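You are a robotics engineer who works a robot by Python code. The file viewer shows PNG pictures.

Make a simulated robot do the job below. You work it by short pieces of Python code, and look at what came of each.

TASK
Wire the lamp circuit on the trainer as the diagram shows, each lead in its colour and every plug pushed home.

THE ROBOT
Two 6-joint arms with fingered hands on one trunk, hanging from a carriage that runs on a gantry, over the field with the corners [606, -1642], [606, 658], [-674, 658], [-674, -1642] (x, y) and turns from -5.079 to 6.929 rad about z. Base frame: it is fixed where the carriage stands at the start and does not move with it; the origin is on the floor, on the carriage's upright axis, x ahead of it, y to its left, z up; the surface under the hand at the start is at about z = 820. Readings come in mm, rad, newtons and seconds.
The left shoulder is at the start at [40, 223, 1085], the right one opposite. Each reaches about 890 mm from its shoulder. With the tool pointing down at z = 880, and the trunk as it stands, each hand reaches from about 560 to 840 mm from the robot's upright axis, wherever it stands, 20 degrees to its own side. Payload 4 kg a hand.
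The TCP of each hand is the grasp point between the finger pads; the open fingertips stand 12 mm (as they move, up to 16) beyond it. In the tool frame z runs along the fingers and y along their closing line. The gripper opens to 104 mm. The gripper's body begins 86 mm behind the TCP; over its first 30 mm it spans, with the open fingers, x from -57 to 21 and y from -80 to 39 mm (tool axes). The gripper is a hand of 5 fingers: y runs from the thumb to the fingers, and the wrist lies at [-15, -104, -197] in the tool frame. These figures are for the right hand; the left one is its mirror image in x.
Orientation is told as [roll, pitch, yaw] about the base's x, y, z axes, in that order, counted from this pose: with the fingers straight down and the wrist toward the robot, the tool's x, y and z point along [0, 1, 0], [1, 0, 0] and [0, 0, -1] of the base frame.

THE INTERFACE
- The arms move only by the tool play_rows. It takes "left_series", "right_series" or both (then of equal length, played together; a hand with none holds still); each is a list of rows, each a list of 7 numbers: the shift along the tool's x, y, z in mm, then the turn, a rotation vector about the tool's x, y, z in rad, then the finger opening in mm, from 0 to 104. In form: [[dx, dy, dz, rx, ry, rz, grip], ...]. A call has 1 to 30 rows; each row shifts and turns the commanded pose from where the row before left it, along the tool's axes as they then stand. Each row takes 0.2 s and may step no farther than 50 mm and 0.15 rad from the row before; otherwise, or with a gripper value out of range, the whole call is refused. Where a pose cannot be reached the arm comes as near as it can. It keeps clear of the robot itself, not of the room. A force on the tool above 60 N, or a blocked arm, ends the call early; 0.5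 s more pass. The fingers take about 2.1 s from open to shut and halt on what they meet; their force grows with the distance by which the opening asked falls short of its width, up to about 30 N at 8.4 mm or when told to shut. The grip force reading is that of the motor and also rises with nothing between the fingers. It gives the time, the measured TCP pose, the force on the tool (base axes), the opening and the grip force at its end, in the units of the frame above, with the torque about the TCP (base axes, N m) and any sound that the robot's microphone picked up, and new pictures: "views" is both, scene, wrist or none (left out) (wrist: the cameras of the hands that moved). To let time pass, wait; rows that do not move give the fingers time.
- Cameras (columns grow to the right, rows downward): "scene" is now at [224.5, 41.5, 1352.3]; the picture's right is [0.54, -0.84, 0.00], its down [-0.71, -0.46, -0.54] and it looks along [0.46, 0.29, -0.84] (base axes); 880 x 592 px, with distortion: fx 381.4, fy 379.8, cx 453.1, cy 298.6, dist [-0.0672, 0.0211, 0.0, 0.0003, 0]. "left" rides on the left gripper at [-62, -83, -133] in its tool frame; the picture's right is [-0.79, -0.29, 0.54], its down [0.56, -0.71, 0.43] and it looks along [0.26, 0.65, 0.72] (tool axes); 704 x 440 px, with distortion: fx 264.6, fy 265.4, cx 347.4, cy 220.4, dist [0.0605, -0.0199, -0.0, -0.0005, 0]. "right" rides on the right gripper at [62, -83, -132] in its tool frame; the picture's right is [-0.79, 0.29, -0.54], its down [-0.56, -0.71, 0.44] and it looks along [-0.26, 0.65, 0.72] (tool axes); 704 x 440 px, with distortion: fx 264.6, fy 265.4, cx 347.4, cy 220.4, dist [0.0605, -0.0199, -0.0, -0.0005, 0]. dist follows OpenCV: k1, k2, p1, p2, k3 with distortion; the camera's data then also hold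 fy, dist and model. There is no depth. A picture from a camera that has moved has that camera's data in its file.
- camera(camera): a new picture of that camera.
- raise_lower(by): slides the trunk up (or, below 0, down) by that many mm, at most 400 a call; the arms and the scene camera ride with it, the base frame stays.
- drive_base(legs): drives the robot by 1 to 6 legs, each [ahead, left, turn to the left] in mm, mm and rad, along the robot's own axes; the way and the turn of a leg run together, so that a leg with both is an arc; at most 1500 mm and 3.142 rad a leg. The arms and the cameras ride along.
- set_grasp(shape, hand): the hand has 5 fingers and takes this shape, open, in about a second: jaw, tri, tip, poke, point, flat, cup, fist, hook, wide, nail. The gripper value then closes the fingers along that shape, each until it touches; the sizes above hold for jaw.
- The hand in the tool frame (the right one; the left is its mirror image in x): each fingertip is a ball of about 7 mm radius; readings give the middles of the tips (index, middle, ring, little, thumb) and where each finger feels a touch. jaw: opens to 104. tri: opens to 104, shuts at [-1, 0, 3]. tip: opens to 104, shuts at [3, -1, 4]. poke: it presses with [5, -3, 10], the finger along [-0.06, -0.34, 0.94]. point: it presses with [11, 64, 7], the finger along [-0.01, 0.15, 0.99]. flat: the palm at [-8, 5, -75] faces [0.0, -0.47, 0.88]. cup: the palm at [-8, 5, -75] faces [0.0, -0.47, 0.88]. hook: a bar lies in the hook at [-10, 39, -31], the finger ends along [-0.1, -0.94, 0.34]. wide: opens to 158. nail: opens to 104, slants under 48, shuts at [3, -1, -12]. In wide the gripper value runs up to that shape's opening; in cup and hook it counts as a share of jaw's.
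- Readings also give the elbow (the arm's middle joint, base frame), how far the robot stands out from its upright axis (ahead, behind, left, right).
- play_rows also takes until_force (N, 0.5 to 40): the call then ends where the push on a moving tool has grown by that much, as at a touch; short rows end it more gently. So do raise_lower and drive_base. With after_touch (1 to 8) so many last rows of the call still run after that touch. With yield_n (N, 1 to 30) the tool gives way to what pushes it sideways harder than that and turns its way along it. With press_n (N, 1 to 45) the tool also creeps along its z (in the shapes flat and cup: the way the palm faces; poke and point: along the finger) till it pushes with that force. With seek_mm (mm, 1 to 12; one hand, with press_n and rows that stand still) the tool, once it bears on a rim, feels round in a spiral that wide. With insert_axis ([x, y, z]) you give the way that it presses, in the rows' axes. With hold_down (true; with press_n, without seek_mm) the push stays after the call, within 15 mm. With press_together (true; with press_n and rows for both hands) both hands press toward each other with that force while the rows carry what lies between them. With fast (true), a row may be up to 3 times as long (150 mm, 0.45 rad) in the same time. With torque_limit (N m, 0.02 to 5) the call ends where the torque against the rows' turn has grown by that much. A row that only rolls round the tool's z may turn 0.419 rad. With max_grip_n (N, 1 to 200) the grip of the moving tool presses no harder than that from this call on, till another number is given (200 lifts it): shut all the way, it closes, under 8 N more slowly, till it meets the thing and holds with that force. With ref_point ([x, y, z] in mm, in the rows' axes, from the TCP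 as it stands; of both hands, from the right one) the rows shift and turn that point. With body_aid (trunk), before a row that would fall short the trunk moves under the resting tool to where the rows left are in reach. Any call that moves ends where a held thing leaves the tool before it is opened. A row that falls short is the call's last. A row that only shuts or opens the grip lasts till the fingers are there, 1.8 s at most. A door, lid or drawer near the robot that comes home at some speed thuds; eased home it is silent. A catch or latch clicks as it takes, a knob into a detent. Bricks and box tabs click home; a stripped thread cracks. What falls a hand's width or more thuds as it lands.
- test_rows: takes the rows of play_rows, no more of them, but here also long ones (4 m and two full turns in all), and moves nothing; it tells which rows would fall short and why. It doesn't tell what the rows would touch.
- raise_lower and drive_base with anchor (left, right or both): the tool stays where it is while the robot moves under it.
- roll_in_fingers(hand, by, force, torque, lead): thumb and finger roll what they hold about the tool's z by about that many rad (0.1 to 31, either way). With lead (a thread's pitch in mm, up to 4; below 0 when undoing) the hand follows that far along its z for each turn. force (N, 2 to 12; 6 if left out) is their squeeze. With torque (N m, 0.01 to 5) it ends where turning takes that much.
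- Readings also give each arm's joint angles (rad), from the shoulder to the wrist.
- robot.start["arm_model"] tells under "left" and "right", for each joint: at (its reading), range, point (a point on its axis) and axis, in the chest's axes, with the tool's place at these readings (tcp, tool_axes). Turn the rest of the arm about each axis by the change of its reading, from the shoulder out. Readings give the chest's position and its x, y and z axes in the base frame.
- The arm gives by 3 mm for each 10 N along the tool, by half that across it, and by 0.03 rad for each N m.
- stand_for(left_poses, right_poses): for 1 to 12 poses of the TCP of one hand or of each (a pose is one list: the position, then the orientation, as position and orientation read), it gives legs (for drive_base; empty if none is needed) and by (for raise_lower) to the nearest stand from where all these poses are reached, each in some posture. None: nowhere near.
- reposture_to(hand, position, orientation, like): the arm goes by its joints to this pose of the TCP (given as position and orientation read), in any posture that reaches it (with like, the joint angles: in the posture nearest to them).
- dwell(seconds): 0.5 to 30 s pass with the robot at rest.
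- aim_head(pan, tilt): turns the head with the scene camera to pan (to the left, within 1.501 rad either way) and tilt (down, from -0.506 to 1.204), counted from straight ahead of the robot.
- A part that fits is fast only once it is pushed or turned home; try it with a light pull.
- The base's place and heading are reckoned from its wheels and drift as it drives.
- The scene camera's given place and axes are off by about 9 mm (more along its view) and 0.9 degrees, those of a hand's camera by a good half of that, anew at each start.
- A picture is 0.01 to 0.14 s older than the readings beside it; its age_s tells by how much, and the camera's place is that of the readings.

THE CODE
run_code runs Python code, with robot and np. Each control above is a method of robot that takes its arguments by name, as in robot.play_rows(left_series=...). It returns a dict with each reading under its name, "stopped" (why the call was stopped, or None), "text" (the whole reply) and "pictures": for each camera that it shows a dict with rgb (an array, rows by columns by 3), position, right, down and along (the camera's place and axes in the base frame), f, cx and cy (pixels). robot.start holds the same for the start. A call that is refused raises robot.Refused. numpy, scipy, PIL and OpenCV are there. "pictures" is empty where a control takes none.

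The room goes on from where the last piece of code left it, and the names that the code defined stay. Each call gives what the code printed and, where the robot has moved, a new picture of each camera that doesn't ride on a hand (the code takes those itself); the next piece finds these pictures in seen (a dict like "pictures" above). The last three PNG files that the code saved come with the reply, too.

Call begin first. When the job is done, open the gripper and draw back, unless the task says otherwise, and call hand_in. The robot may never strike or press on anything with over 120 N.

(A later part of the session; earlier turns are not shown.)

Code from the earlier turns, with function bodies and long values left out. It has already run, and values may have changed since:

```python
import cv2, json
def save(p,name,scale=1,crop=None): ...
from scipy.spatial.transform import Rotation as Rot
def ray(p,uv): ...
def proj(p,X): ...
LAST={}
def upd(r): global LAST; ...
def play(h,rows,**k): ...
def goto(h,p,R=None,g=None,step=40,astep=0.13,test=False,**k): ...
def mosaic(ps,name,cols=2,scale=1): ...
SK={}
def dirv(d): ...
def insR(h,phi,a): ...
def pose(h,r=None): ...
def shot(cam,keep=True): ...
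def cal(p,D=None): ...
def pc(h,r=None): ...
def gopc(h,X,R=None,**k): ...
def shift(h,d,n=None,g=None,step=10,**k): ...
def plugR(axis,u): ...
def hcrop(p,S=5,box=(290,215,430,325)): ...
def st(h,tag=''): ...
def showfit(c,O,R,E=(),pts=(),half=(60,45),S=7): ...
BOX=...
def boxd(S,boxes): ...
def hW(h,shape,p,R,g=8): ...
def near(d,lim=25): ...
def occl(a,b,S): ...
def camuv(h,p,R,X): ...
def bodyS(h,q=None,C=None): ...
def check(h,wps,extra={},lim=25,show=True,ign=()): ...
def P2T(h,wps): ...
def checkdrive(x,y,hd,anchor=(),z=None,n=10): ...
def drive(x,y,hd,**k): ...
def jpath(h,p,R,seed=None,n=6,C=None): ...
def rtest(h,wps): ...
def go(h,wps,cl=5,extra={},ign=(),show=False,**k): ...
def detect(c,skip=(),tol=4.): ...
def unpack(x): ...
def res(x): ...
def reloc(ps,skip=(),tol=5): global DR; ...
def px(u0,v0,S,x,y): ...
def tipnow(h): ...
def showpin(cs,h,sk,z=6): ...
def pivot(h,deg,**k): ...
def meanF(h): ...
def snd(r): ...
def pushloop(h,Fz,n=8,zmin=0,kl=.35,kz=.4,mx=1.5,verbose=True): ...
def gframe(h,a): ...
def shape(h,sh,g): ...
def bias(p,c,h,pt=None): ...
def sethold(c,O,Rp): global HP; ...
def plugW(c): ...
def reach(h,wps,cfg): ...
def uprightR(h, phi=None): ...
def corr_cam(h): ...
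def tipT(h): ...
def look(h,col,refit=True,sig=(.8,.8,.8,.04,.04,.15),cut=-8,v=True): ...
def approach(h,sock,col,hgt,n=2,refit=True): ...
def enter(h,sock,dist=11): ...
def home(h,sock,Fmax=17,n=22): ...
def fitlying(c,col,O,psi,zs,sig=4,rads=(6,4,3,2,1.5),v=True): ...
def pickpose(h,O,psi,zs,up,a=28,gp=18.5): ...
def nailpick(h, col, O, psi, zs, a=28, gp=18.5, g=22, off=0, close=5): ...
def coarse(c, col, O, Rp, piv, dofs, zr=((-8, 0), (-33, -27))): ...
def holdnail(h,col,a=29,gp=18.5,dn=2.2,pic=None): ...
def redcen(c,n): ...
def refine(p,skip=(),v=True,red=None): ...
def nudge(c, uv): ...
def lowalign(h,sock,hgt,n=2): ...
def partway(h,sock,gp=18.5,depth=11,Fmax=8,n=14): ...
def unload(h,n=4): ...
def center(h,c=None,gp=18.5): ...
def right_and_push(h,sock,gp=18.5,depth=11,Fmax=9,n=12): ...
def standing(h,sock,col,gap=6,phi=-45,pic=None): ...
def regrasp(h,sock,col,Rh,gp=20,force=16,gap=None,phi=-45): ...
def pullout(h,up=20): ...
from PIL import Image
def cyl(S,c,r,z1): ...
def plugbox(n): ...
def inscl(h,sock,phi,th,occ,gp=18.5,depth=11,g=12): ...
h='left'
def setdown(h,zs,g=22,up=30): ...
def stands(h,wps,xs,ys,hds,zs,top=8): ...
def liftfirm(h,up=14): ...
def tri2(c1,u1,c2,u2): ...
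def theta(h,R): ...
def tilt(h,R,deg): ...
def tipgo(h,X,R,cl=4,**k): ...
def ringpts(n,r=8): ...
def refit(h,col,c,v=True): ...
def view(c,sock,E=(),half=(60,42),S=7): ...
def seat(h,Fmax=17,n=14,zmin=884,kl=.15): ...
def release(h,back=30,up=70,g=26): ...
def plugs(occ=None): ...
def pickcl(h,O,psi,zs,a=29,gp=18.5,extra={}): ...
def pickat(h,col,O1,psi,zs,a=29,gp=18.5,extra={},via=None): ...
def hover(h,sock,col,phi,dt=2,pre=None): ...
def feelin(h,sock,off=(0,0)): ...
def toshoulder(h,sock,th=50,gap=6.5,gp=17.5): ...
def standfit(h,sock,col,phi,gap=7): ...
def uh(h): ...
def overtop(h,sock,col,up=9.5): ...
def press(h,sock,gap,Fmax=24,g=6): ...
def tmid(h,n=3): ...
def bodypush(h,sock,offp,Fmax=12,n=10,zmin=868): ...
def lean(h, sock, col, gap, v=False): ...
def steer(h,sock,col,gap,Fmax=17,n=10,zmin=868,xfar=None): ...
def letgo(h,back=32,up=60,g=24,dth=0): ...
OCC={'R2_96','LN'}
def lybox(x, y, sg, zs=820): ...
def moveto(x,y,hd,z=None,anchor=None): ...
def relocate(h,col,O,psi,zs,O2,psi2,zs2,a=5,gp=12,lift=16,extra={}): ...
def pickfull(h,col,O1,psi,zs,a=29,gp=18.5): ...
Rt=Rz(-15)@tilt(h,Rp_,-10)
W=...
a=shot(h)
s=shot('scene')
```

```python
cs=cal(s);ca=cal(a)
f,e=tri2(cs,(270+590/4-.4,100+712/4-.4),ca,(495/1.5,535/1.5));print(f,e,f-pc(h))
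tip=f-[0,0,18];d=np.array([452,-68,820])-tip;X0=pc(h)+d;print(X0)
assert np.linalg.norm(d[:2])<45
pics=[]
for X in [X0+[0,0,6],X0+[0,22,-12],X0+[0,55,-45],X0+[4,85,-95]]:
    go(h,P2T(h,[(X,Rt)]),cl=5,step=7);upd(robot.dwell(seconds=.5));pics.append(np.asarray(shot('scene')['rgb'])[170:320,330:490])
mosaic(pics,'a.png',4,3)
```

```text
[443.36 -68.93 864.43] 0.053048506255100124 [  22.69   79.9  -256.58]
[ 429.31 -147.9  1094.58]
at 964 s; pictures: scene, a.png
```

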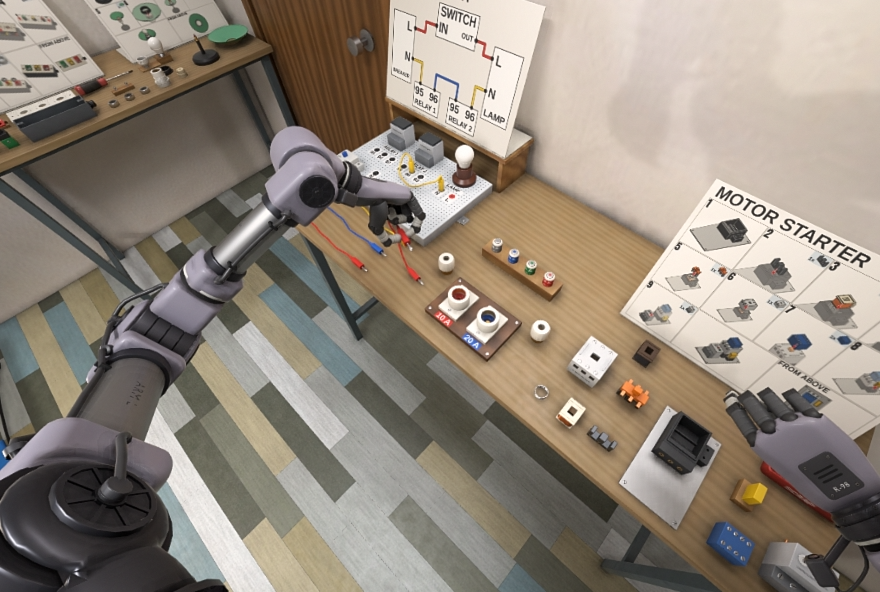

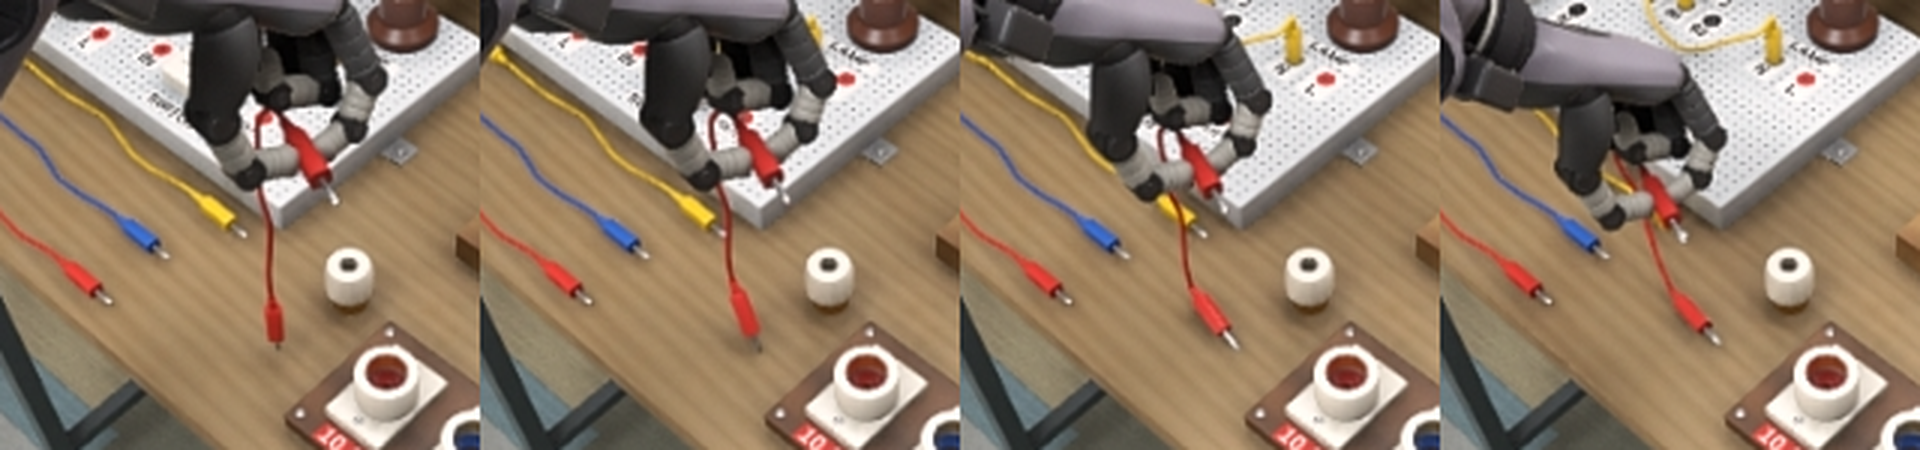

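```python
sock='OUT'
Rv=tilt(h,uprightR(h,-27),6)
Rm=pose(h)[1]@Rot.from_rotvec(Rot.from_matrix(pose(h)[1].T@Rv).as_rotvec()*.5).as_matrix()
go(h,P2T(h,[((490,-10,975),Rm),((550,45,940),Rv)]),cl=8,show=True,step=10,astep=.07,extra=plugs())
upd(robot.dwell(seconds=.5));a=shot(h);s=shot('scene');st(h)
save(a,'a.png',1.5);save(s,'s.png',4,(270,100,540,330))
```

```text
ok  m0.59 e0.000 sv0.28 [ 0.3  0.7  1.9  0.5 -1.2 -0.1] {}
ok  m0.67 e0.000 sv0.29 [ 0.3  0.4  1.5 -0.1 -0.5 -0.3] {}
 pc [548.96  46.12 941.2 ] F [ 0.24 -0.16  0.17] g 4.6 13.5 tips [[557.3, 42.8, 941.2], [538.6, 51.8, 940.3]] touch [(0, [553.0, 44.7, 940.6]), (4, [543.4, 50.1, 939.9])]
at 972 s; pictures: scene, a.png, s.png
```

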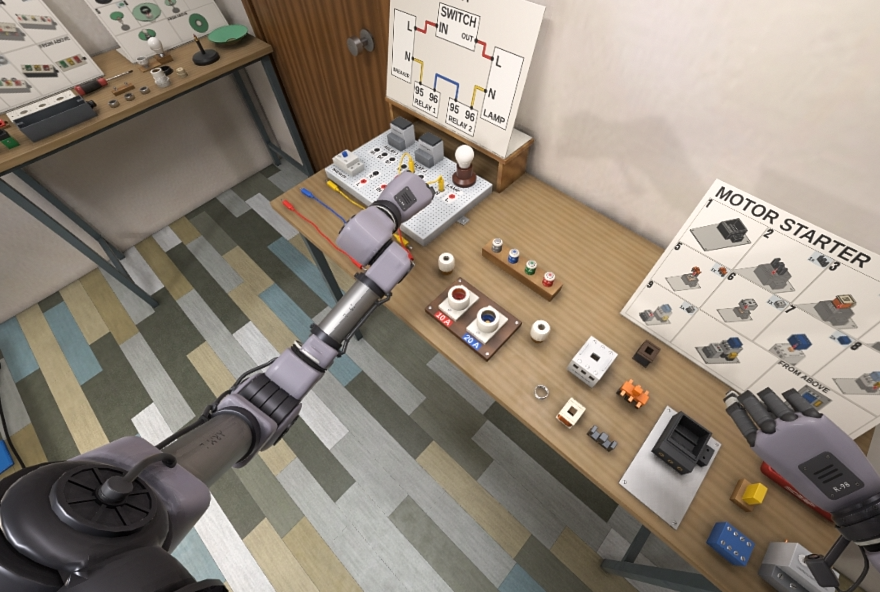

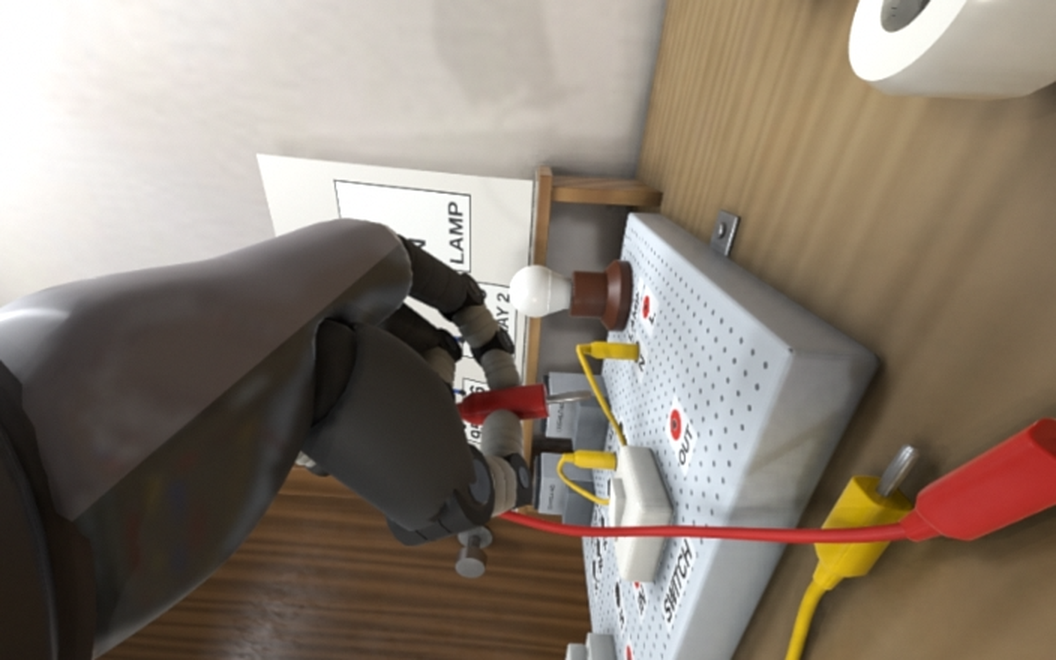

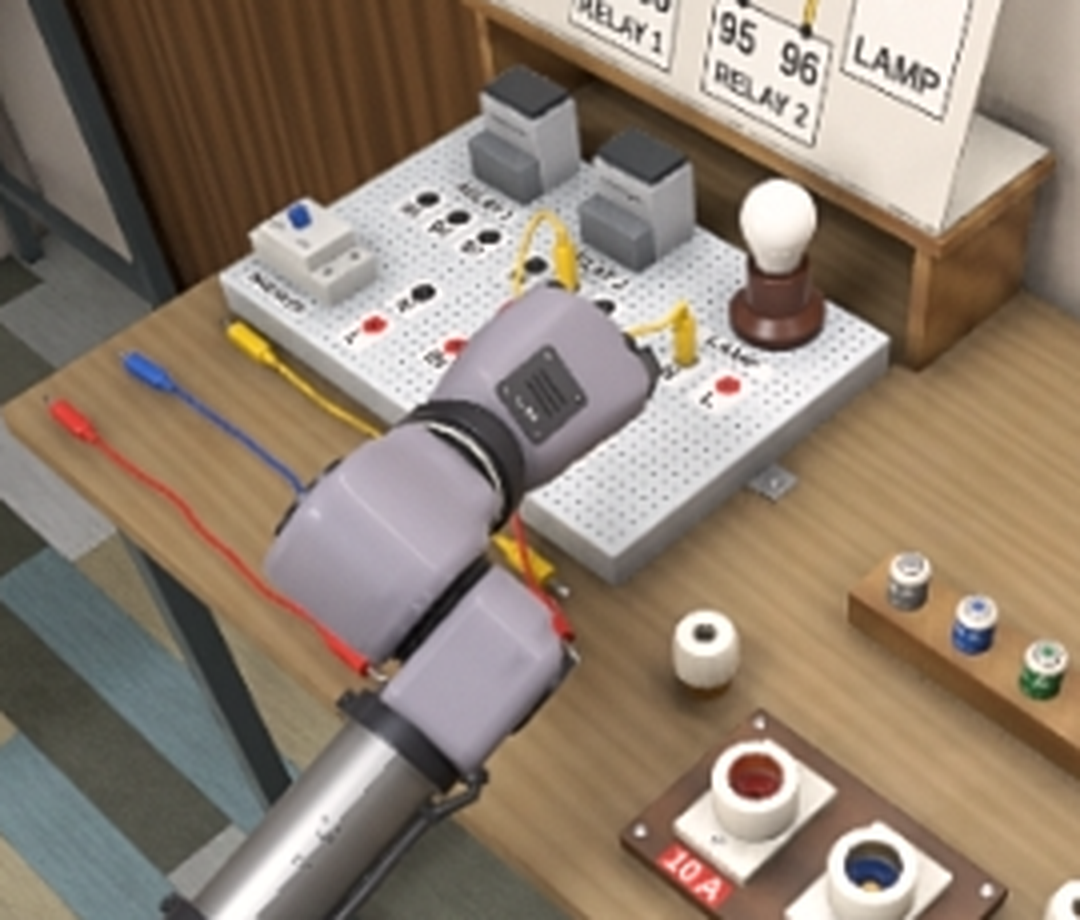

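```python
c=refine(a,OCC);O,Rp=plugW(c);O,Rp=coarse(c,'r',O,Rp,-18,[(3,np.radians(np.arange(-12,12.1,1.5)))]);sethold(c,O,Rp);refit(h,'r',c)
c=hover(h,sock,'r',-27,pre=(-20,-18,20))
```

```text
left 2 sockets; shift [0.07 0.34 0.  ] [-1.1  0.6  0.8] err 0.03
fit d [-0.    0.02 -0.26] [10.37  3.69 -1.59] sd [0.12 0.3  0.29] [3.08 0.79 2.52] n [70] med 0.32
ok  m0.80 e0.000 sv0.14 [ 0.3  0.4  1.2 -0.4 -0.3 -0.2] {'fuse': 6}
ok  m0.81 e0.000 sv0.12 [ 0.4  0.4  1.1 -0.3 -0.3 -0.3] {'fuse': 19}
left 1 sockets; shift [ 1.13  0.41 -0.29] [-0.9  1.9  0. ] err 0.02
fit d [-0.27 -0.03  0.27] [1.06 3.58 5.2 ] sd [0.12 0.3  0.19] [1.98 0.48 1.58] n [81] med 0.14
tip-socket [ 2.   -0.11 24.07] refit moved [ 1.91 -0.82 -0.2 ] axis [ 0.04 -0.06 -1.  ] theta 28.4
at 978 s; pictures: scene, a.png
```

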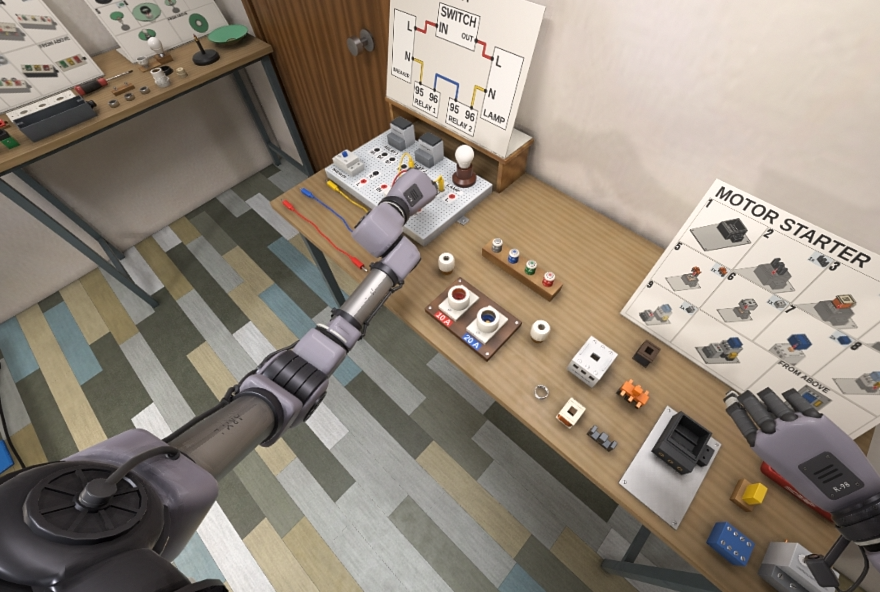

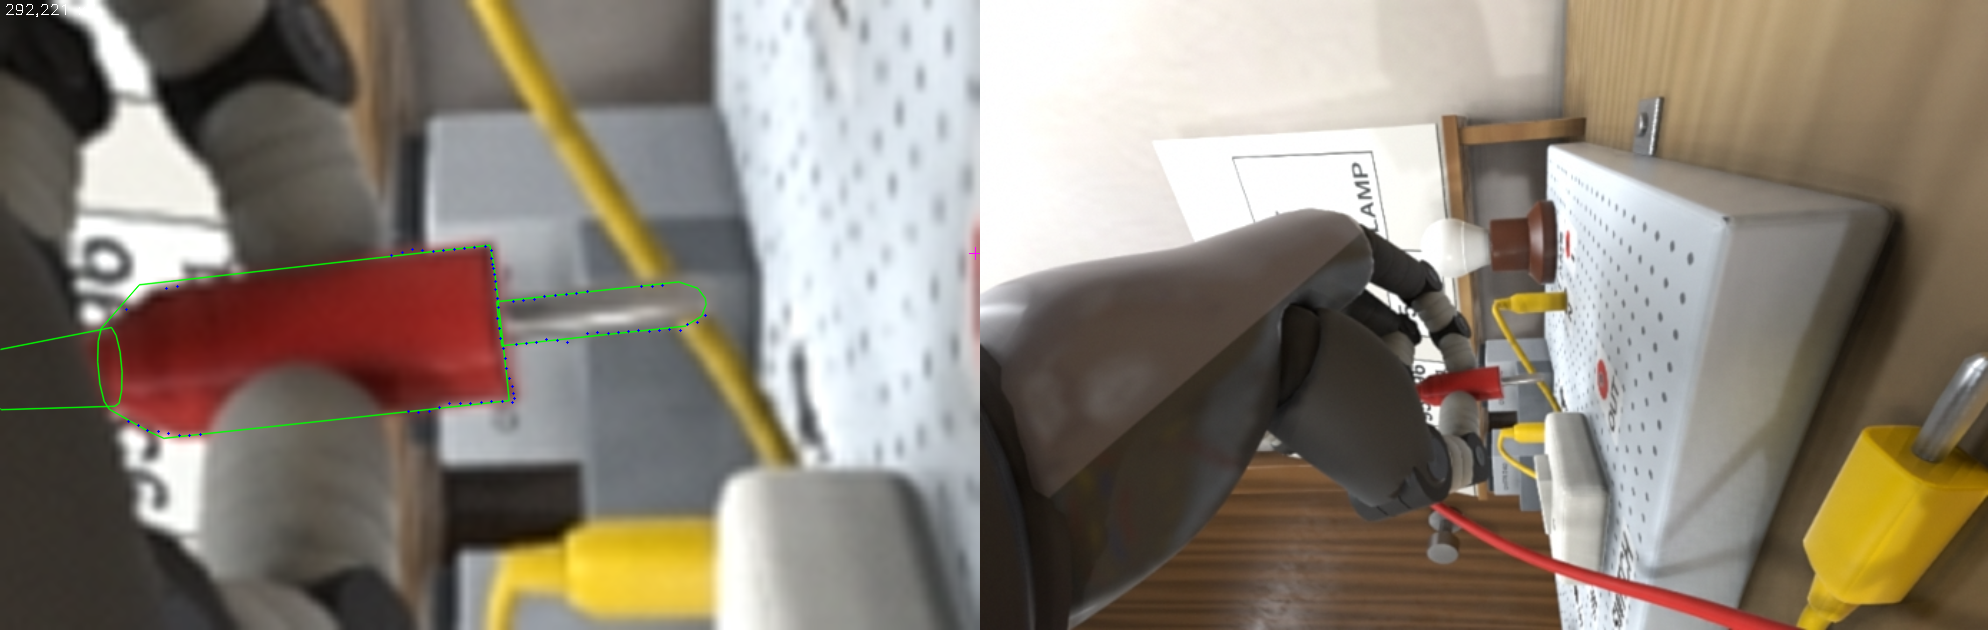

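```python
c=hover(h,sock,'r',-27,dt=1.5)
im0=np.asarray(Image.open('a.png'))
dz=feelin(h,sock)
Image.fromarray(im0).save('b.png')
```

```text
ok  m0.80 e0.000 sv0.16 [ 0.4  0.4  1.1 -0.2 -0.3 -0.4] {'fuse': 23}
left 1 sockets; shift [ 0.14  0.65 -0.12] [-1.3  0.4  0.3] err 0.02
fit d [-0.22 -0.07  1.1 ] [7.16 2.24 0.89] sd [0.09 0.32 0.21] [1.62 0.36 1.31] n [91] med 0.1
tip-socket [ 3.93  3.15 21.71] refit moved [ 4.    2.37 -0.92] axis [ 0.1   0.04 -0.99] theta 28.1
tip-socket [ 3.93  3.16 21.71]
tip-socket [-0.7  -0.61 13.35]
tip-socket [-0.71 -0.58 13.36]
tip-socket [ 1.17 -0.25  4.24]
tip-socket [-1.65 -1.2   4.58]
tip-socket [0.62 1.04 3.48]
 pc [591.75  83.99 885.41] F [-0.8 -0.6  0.3] g 4.8 18.1 tips [[599.4, 79.6, 885.2], [581.4, 89.6, 886.0]] touch [(0, [596.0, 82.4, 883.7]), (4, [585.3, 88.7, 884.2])] stopped in row 8 (left hand): the force on the tool changed by as much as was asked; the commanded pose now lies on the row's line, as far along as the tool got 
after: tip-socket [1.59 1.66 0.3 ]
at 990 s; pictures: scene, a.png, b.png
```

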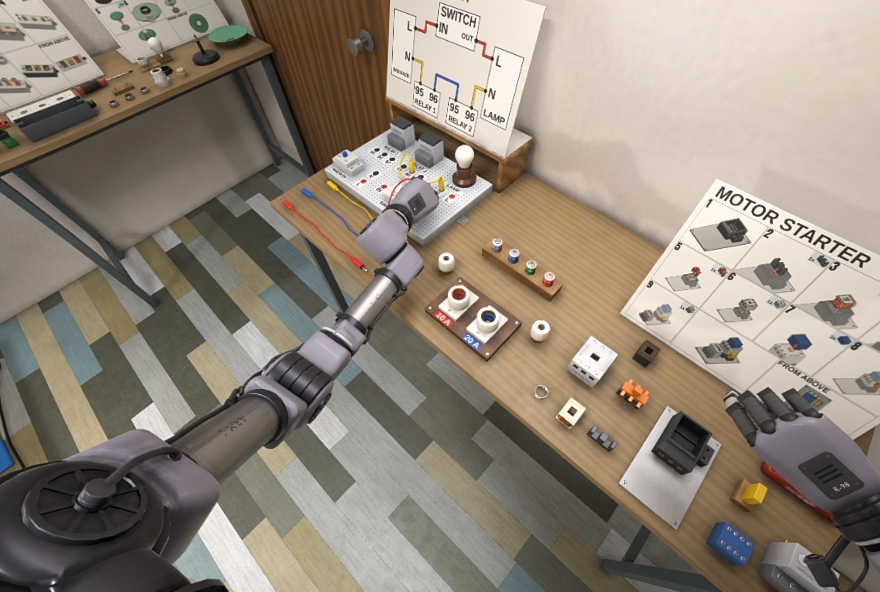

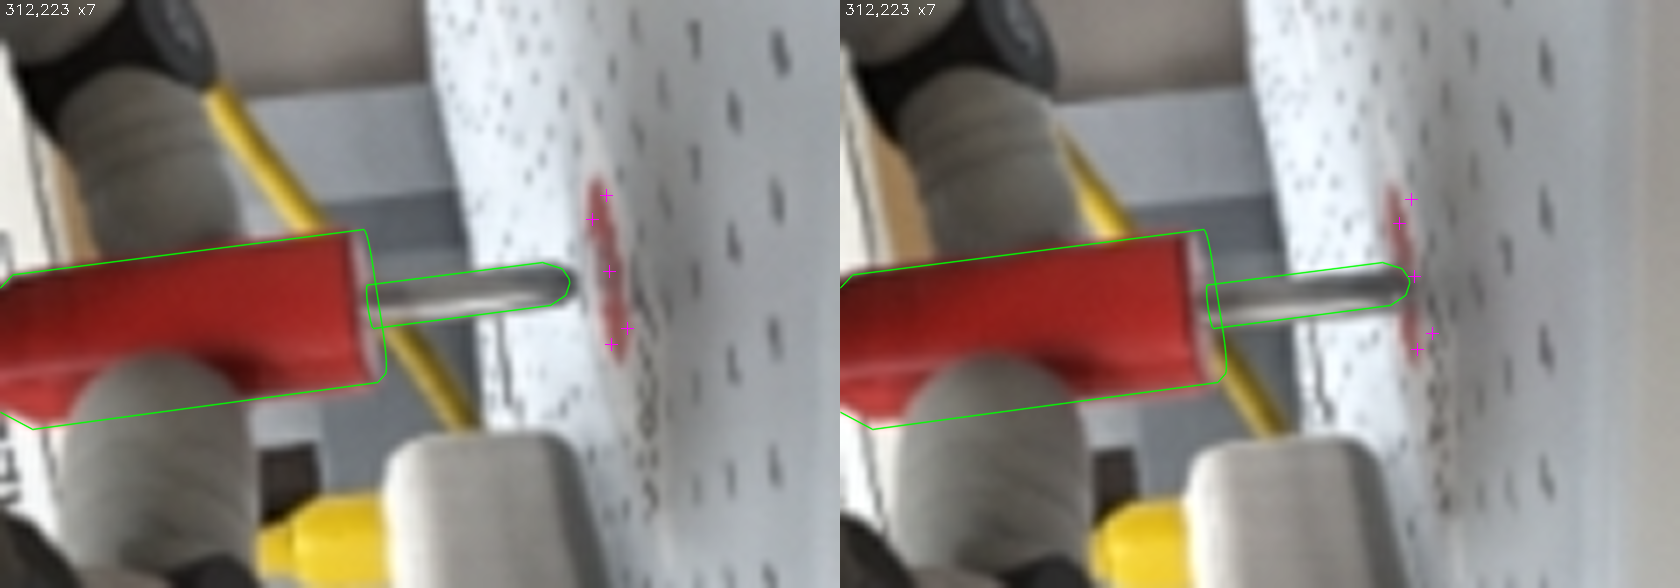

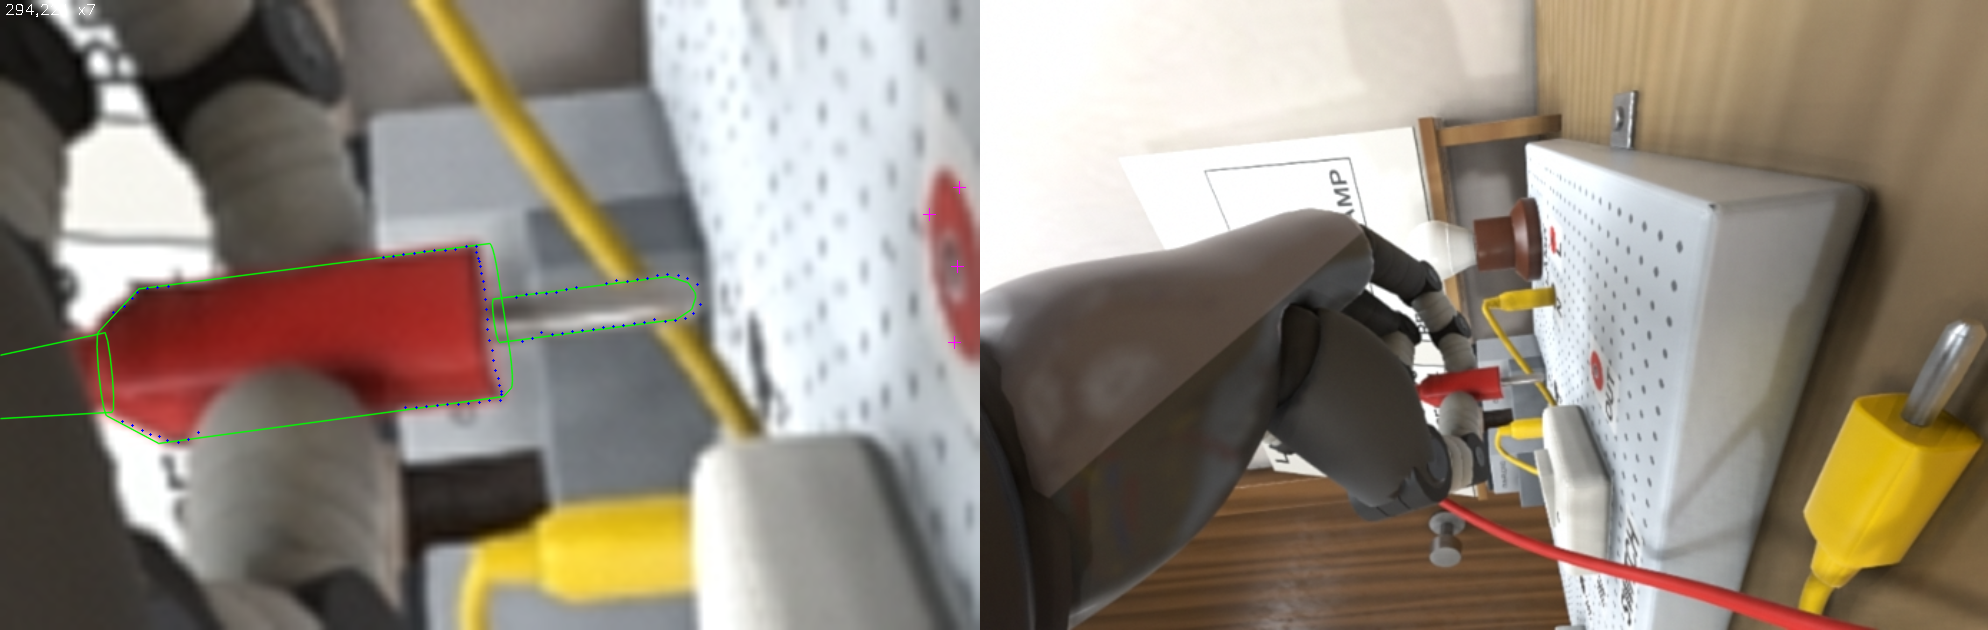

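```python
a=shot(h);c=refine(a,OCC,red=sock);O,Rp=plugW(c)
box=(345,240,410,290);im=hcrop(a,16,box)
for u_ in range(345,410,5):cv2.line(im,(int((u_-345+.5)*16),0),(int((u_-345+.5)*16),12),(0,255,0));cv2.putText(im,str(u_),(int((u_-345+.5)*16)-12,26),0,.4,(0,255,0))
for v_ in range(240,290,5):cv2.line(im,(0,int((v_-240+.5)*16)),(12,int((v_-240+.5)*16)),(0,255,0));cv2.putText(im,str(v_),(14,int((v_-240+.5)*16)+4),0,.4,(0,255,0))
save(im,'a.png');print(c['position'],proj(c,SK[sock]),proj(c,SK[sock]+8*dirv(215)),proj(c,SK[sock]-8*dirv(215)),center(h,c,17)-SK[sock],pc(h)-SK[sock])
```

```text
left no sockets
[460.57 -12.73 870.98] [[393.62 261.94]] [[395.4  262.18]] [[392.01 261.71]] [-1.78  0.31 34.91] [-1.38 -2.12 35.11]
at 990 s; pictures: a.png
```

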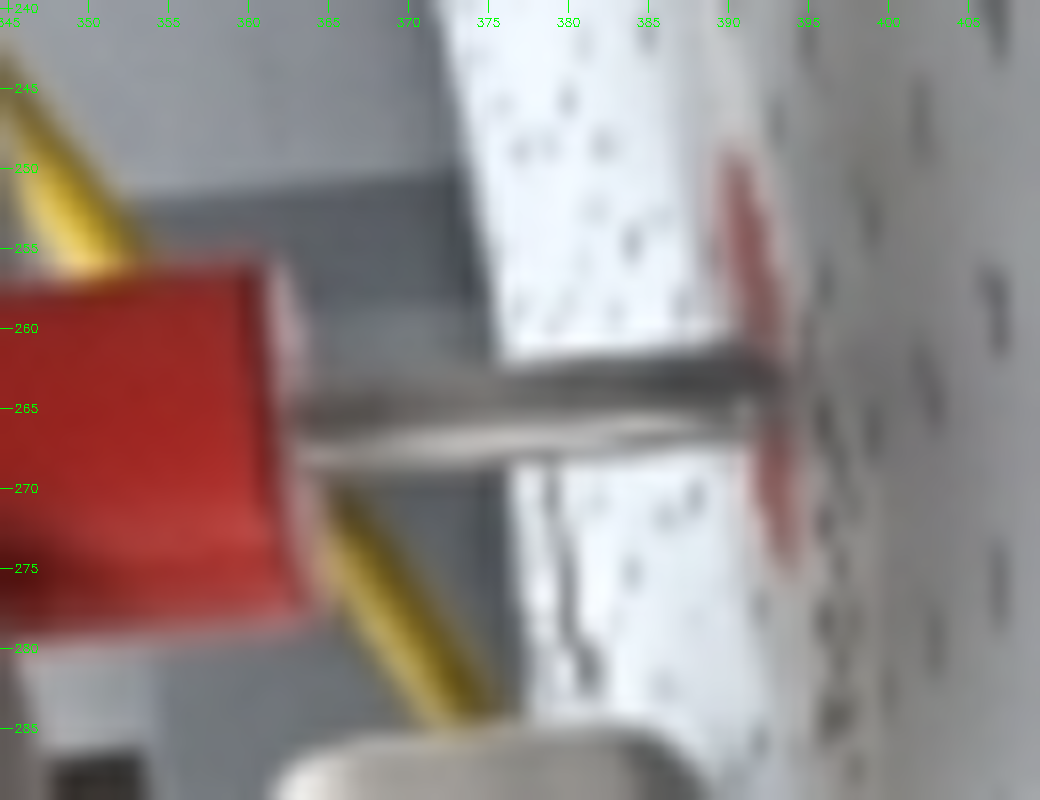

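```python
def slide_tip(c,dd,uv=None,gp=17):
    # move the model's tip along the sight line by dd, the pinched point staying
    O,Rp=plugW(c);t=O+Rp[:,2]*17.8;piv=O-Rp[:,2]*gp;v=t-c['position'];L=np.linalg.norm(v);v=v/L if uv is None else ray(c,uv)
    t2=c['position']+v*(L+dd);Rn=Rot.align_vectors([t2-piv],[t-piv])[0].as_matrix()@Rp;sethold(c,t2-Rn[:,2]*17.8,Rn)
slide_tip(c,-8,(393.4,264.2));O,Rp=plugW(c);u=uh(h);far=np.cross([0,0,1],u);print('axis u/far',Rp[:,2]@u,Rp[:,2]@far,'u z',(pose(h)[1]@gframe(h,0)[0])[2],O+Rp[:,2]*17.8-SK[sock])
shift(h,(0,0,5),step=2);upd(robot.dwell(seconds=.5))
Rv=uprightR(h,-27);print(theta(h,Rv));Rv=tilt(h,Rv,6);print(theta(h,Rv),(Rv@gframe(h,0)[0])[2])
tipgo(h,SK[sock]+[0,0,8],Rv,step=3,astep=.04,extra=plugs());upd(robot.dwell(seconds=.5))
dz=feelin(h,sock)
```

```text
axis u/far -0.057406110562883514 -0.1171766860702145 u z 0.016043171914900935 [-5.35 -2.38  1.01]
21.37027123035072
27.33867994357558 0.07330111618480067
tip-socket [ 0.22 -1.56  9.39]
tip-socket [0.96 1.52 3.2 ]
tip-socket [ 0.56 -0.14  4.95]
 pc [594.82  86.23 880.31] F [0.6 0.  0.7] g 4.4 26.1 tips [[602.5, 82.4, 879.9], [584.9, 92.5, 881.4]] touch [(0, [599.3, 85.0, 879.1]), (4, [588.8, 89.7, 880.0])] stopped in row 15 (left hand): the force on the tool changed by as much as was asked; the commanded pose now lies on the row's line, as far along as the tool got 
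after: tip-socket [ 1.83  0.17 -5.3 ]
at 999 s; pictures: scene, a.png
```

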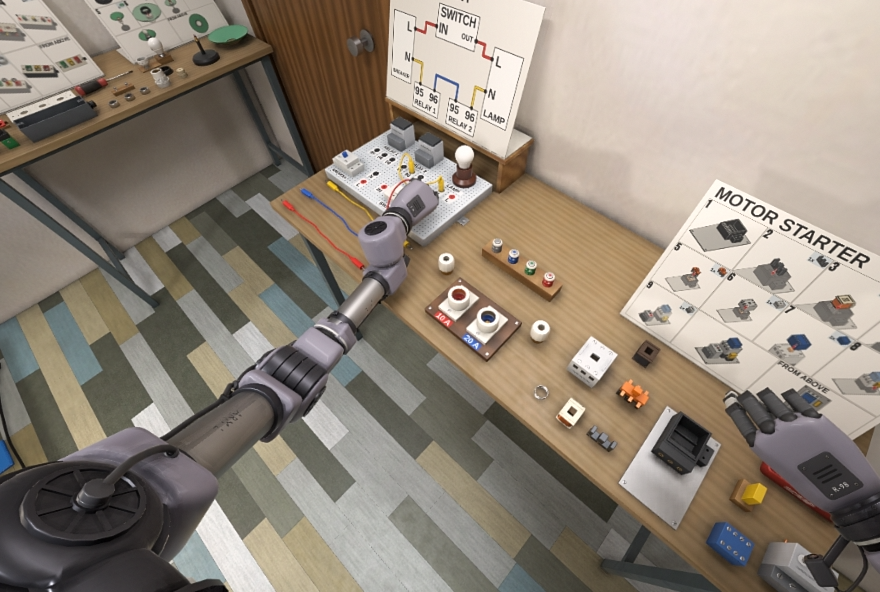

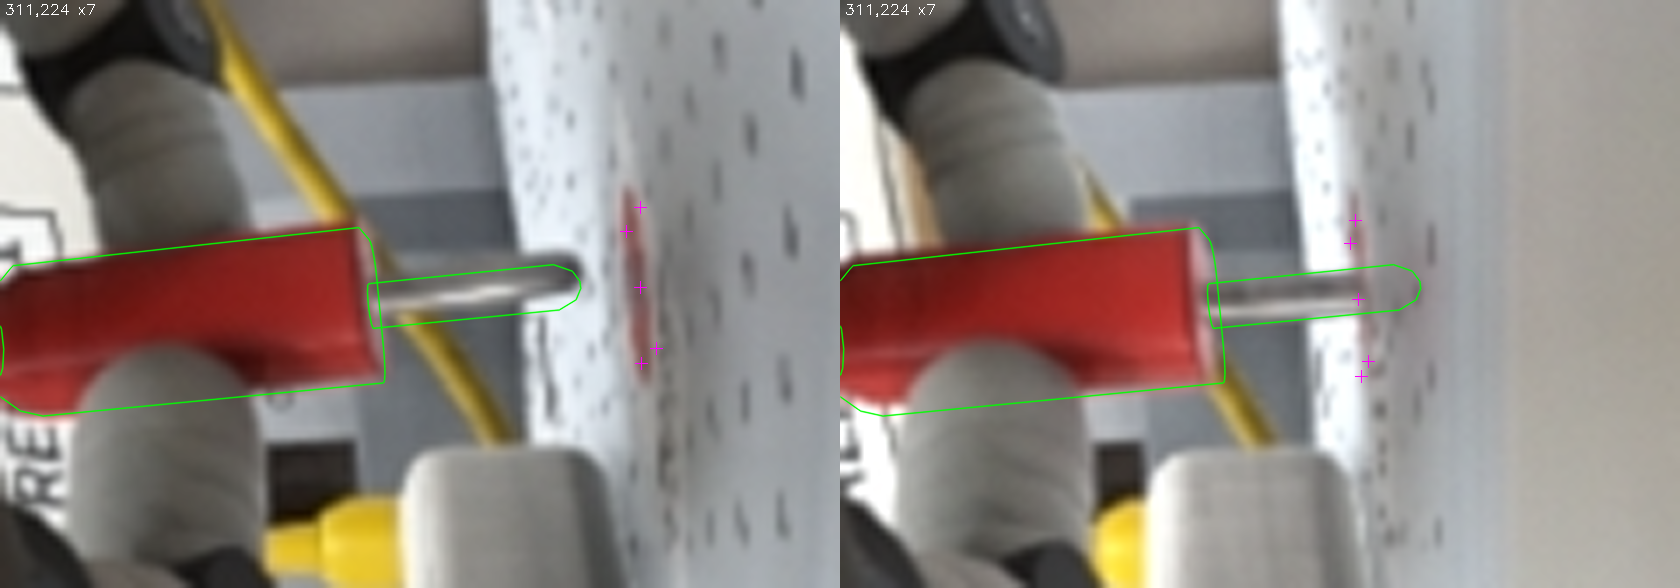

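```python
def wristup(h,sock,th,gp=17,grip=10,n=3):
    cen=center(h,gp=gp);p,R=pose(h);cT=R.T@(cen-p);u=uh(h)
    R1=tilt(h,R,th-theta(h,R));R1=Rot.align_vectors([u],[R1@gframe(h,0)[0]])[0].as_matrix()@R1
    rv=Rot.from_matrix(R.T@R1).as_rotvec();play(h,[[0,0,0,0,0,0,0]]*2,max_grip_n=grip);z=cen[2]
    for i in range(1,n+1):
        Ri=R@Rot.from_rotvec(rv*i/n).as_matrix();z-=1.2
        X=np.r_[SK[sock][:2],z];r=goto(h,X-Ri@cT,Ri,step=2,astep=.025);F=meanF(h);p2,R2=pose(h);print('  ',(p2+R2@cT-SK[sock]).round(1),'th %.0f'%theta(h,R2),F.round(1),LAST[h+'_grip_width'],snd(r) or '')
        if F[2]>4: z=(p2+R2@cT)[2]+1.2
    play(h,[[0,0,0,0,0,0,0]]*2,max_grip_n=30)
    p2,R2=pose(h);c=corr_cam(h);cen=p2+R2@cT;sethold(c,cen-[0,0,gp],plugR((0,0,-1),uh(h)))
wristup(h,sock,38)
e,gap,inf=lean(h,sock,'r',center(h,gp=17)[2]-17-850.3);print(e,gap);save(showfit(inf[0],inf[1],inf[2],inf[3],ringpts(sock),(65,45)),'a.png');st(h)
```

```text
[-0.7  1.6 29.1] th 31 [0.6 0.3 1.9] 5.0 
   [ 1.2 -1.6 26.7] th 34 [0.8 0.6 3.1] 4.9 
   [-0.1  0.9 26.7] th 38 [2.4 0.1 4. ] 5.0 
0.7448116343454155 12.554133752999974
 pc [592.76  84.41 877.43] F [ 2.1  -0.03  3.37] g 3.8 29.8 tips [[601.8, 80.1, 875.7], [583.7, 90.2, 880.0]] touch [(0, [599.7, 85.7, 874.1]), (4, [588.4, 90.4, 875.2])]
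at 1005 s; pictures: scene, a.png
```

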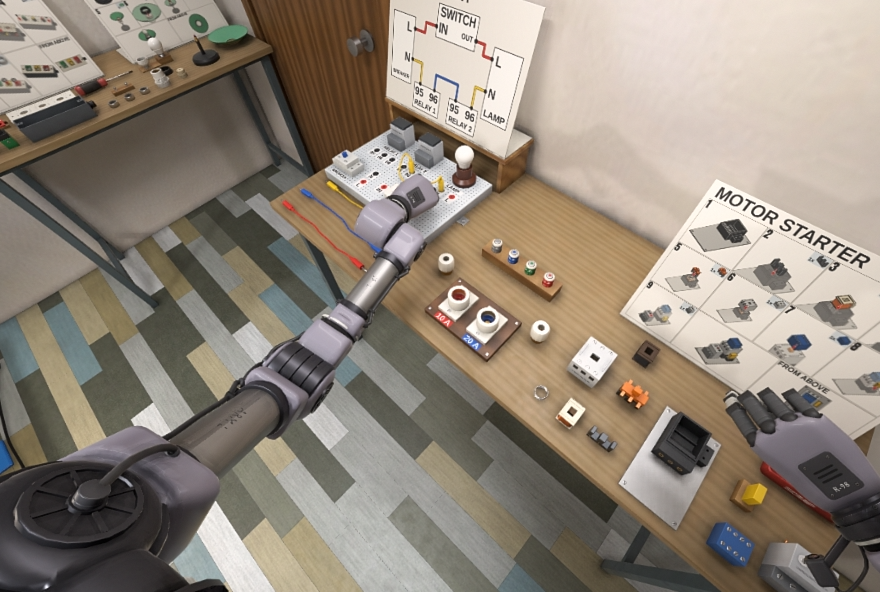

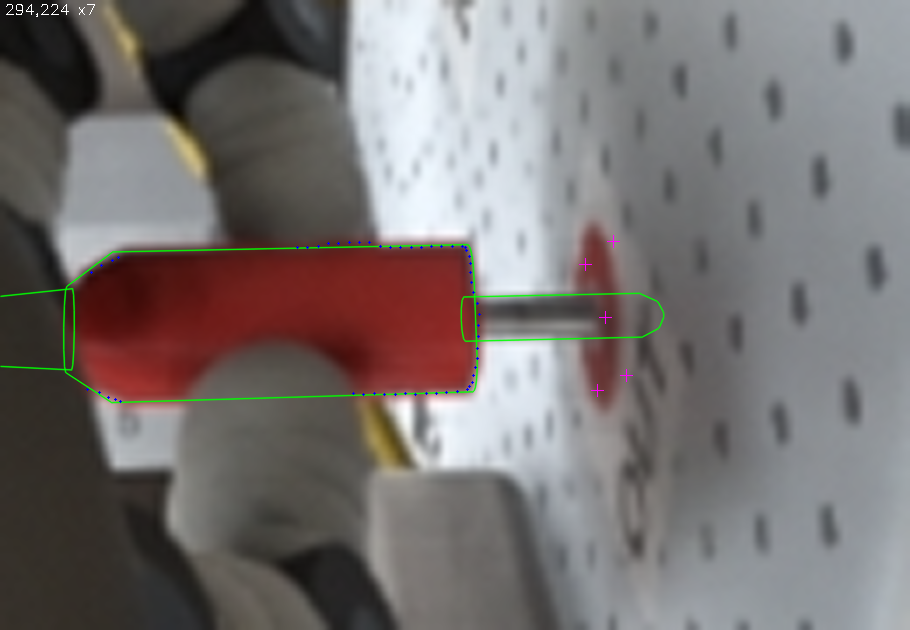

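```python
heard,gap,im=steer(h,sock,'r',12,Fmax=15,n=14,zmin=860);save(im,'a.png');st(h)
p,R=pose(h);print(near(boxd(hW(h,'nail',p,R),BOX),20))
```

```text
lean 0.9 gap 12.5 -> [ 1.5 -3.  25.5] Fu 3.9 Ffar 1.1 Fz 2.8 2.8 30.1 
  lean 0.9 gap 9.3 -> [ 0.4 -2.4 24.2] Fu 3.6 Ffar 1.3 Fz 3.4 3.0 30.4 
  lean 0.9 gap 9.2 -> [-0.5 -1.  22.2] Fu 4.0 Ffar 0.5 Fz 3.2 3.0 30.1 
  lean 0.4 gap 7.7 -> [-0.3 -1.  22.2] Fu 3.2 Ffar 0.3 Fz 4.7 3.0 29.0 
  lean 0.5 gap 7.7 -> [-1.  -2.6 21.4] Fu 4.9 Ffar 0.6 Fz 4.4 2.8 30.0 
  lean -1.4 gap 6.3 -> [-0.9 -2.3 19.9] Fu 3.0 Ffar -0.8 Fz 7.3 2.9 29.7 
  lean 1.5 gap 6.5 -> [-1.1 -1.4 19.5] Fu 3.9 Ffar -0.9 Fz 7.8 2.9 29.9 
  lean -0.1 gap 5.9 -> [-0.7 -1.5 19.2] Fu 2.3 Ffar -1.5 Fz 9.7 3.0 30.2 
  lean 0.1 gap 5.8 -> [-0.1 -2.8 19. ] Fu 2.6 Ffar -0.6 Fz 10.2 3.2 30.3 
  lean 1.7 gap 5.4 -> [-0.1 -2.8 19. ] Fu 3.2 Ffar -0.5 Fz 10.3 3.2 30.3 
  lean 1.7 gap 5.4 -> [-0.6 -2.8 19. ] Fu 6.0 Ffar 0.7 Fz 9.6 3.2 30.2 
  lean -0.1 gap 5.1 -> [-0.4 -2.5 18.7] Fu 5.3 Ffar -0.7 Fz 10.8 3.2 29.9 
  lean -0.1 gap 5.0 -> [-1.5 -1.5 14.6] Fu 7.1 Ffar 0.8 Fz 8.7 3.0 29.7 ['heard: snap']
  lean 1.8 gap 0.3 -> [-1.1 -2.3 13.9] Fu 7.9 Ffar -0.4 Fz 9.0 3.0 29.6 
end lean -0.7 gap 0.6
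 pc [592.    83.83 864.2 ] F [ 6.84 -3.93  9.02] g 3.0 29.6 tips [[599.8, 79.6, 863.4], [582.6, 90.2, 868.1]] touch [(0, [597.1, 81.8, 862.3]), (4, [588.3, 88.9, 866.9])]  
{'board': 5, 'sw': 18}
at 1021 s; pictures: scene, a.png
```

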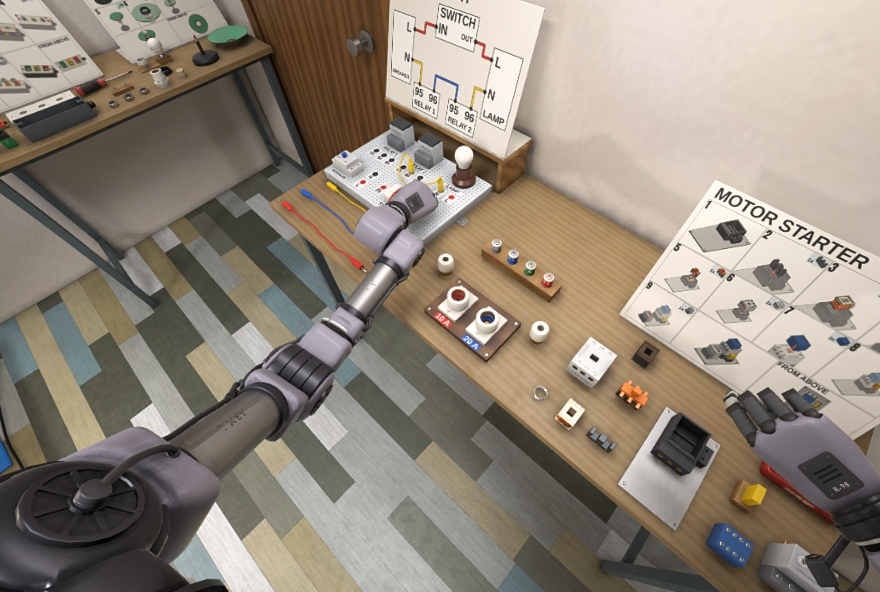

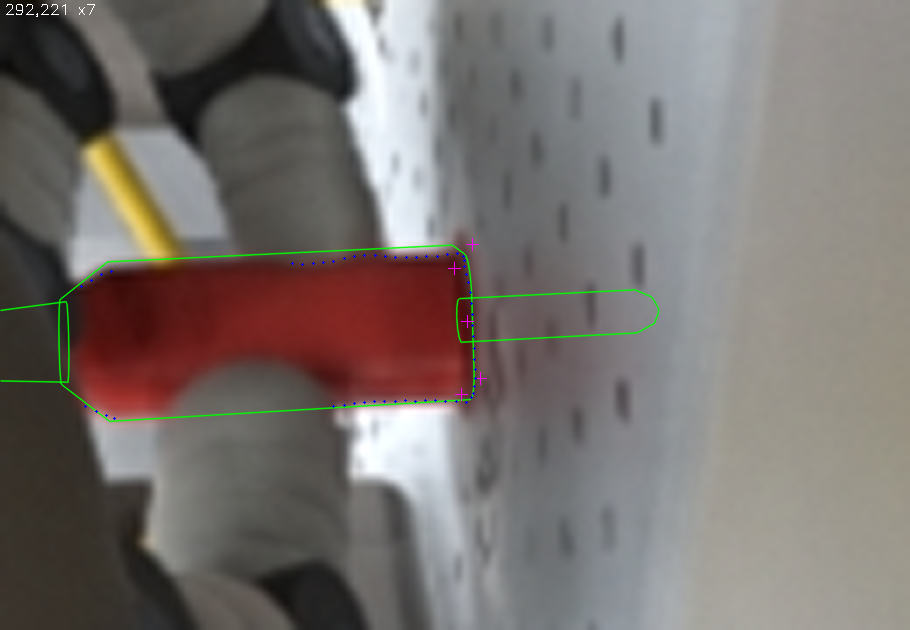

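```python
def letgo(h,back=30,up=60,g=20,dth=8):
    F=meanF(h);shift(h,np.clip(F*[.2,.2,.3],-3,3),n=2)
    play(h,[[0,0,0,0,0,0,0]]*2,max_grip_n=6);F=meanF(h)
    if np.linalg.norm(F[:2])>2: shift(h,np.r_[np.clip(F[:2]*.3,-2,2),0],n=2)
    r=play(h,[[0,0,0,0,0,0,g]]*4);hd=snd(r);F=meanF(h);st(h,'open')
    bk=-np.cross([0,0,1],uh(h))*(1 if h=='left' else -1)
    r=shift(h,bk*6+[0,0,5],step=2);hd+=snd(r);F=meanF(h);st(h,'1')
    if np.linalg.norm(F)>6:return
    p,R=pose(h);r=gopc(h,pc(h)+bk*(back-6)+[0,0,14],tilt(h,R,dth),step=4,until_force=4);hd+=snd(r)
    if r['stopped']:st(h,'STOP');return
    r=shift(h,[0,0,up],step=6,until_force=2.5);hd+=snd(r);st(h,'away '+str(hd))
letgo(h);OCC={'R2_96','LN','OUT'}
upd(robot.dwell(seconds=.5));a=shot(h);save(a,'a.png',2)
```

```text
open pc [591.44  82.83 864.76] F [-1.57 -1.48  1.85] g 21.7 0.1 tips [[608.0, 74.5, 865.5], [576.0, 90.1, 863.7]] touch [(1, [595.5, 81.7, 883.4])]  
1 pc [587.97  79.21 864.85] F [-0.19  0.17 -0.34] g 21.7 0.1 tips [[604.5, 70.9, 865.5], [572.5, 86.5, 863.8]] touch None  
away [] pc [576.46  56.67 939.34] F [ 0.4  0.2 -0.4] g 21.7 0.0 tips [[593.1, 48.4, 939.9], [560.9, 63.9, 938.5]] touch None
at 1034 s; pictures: scene, a.png
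```

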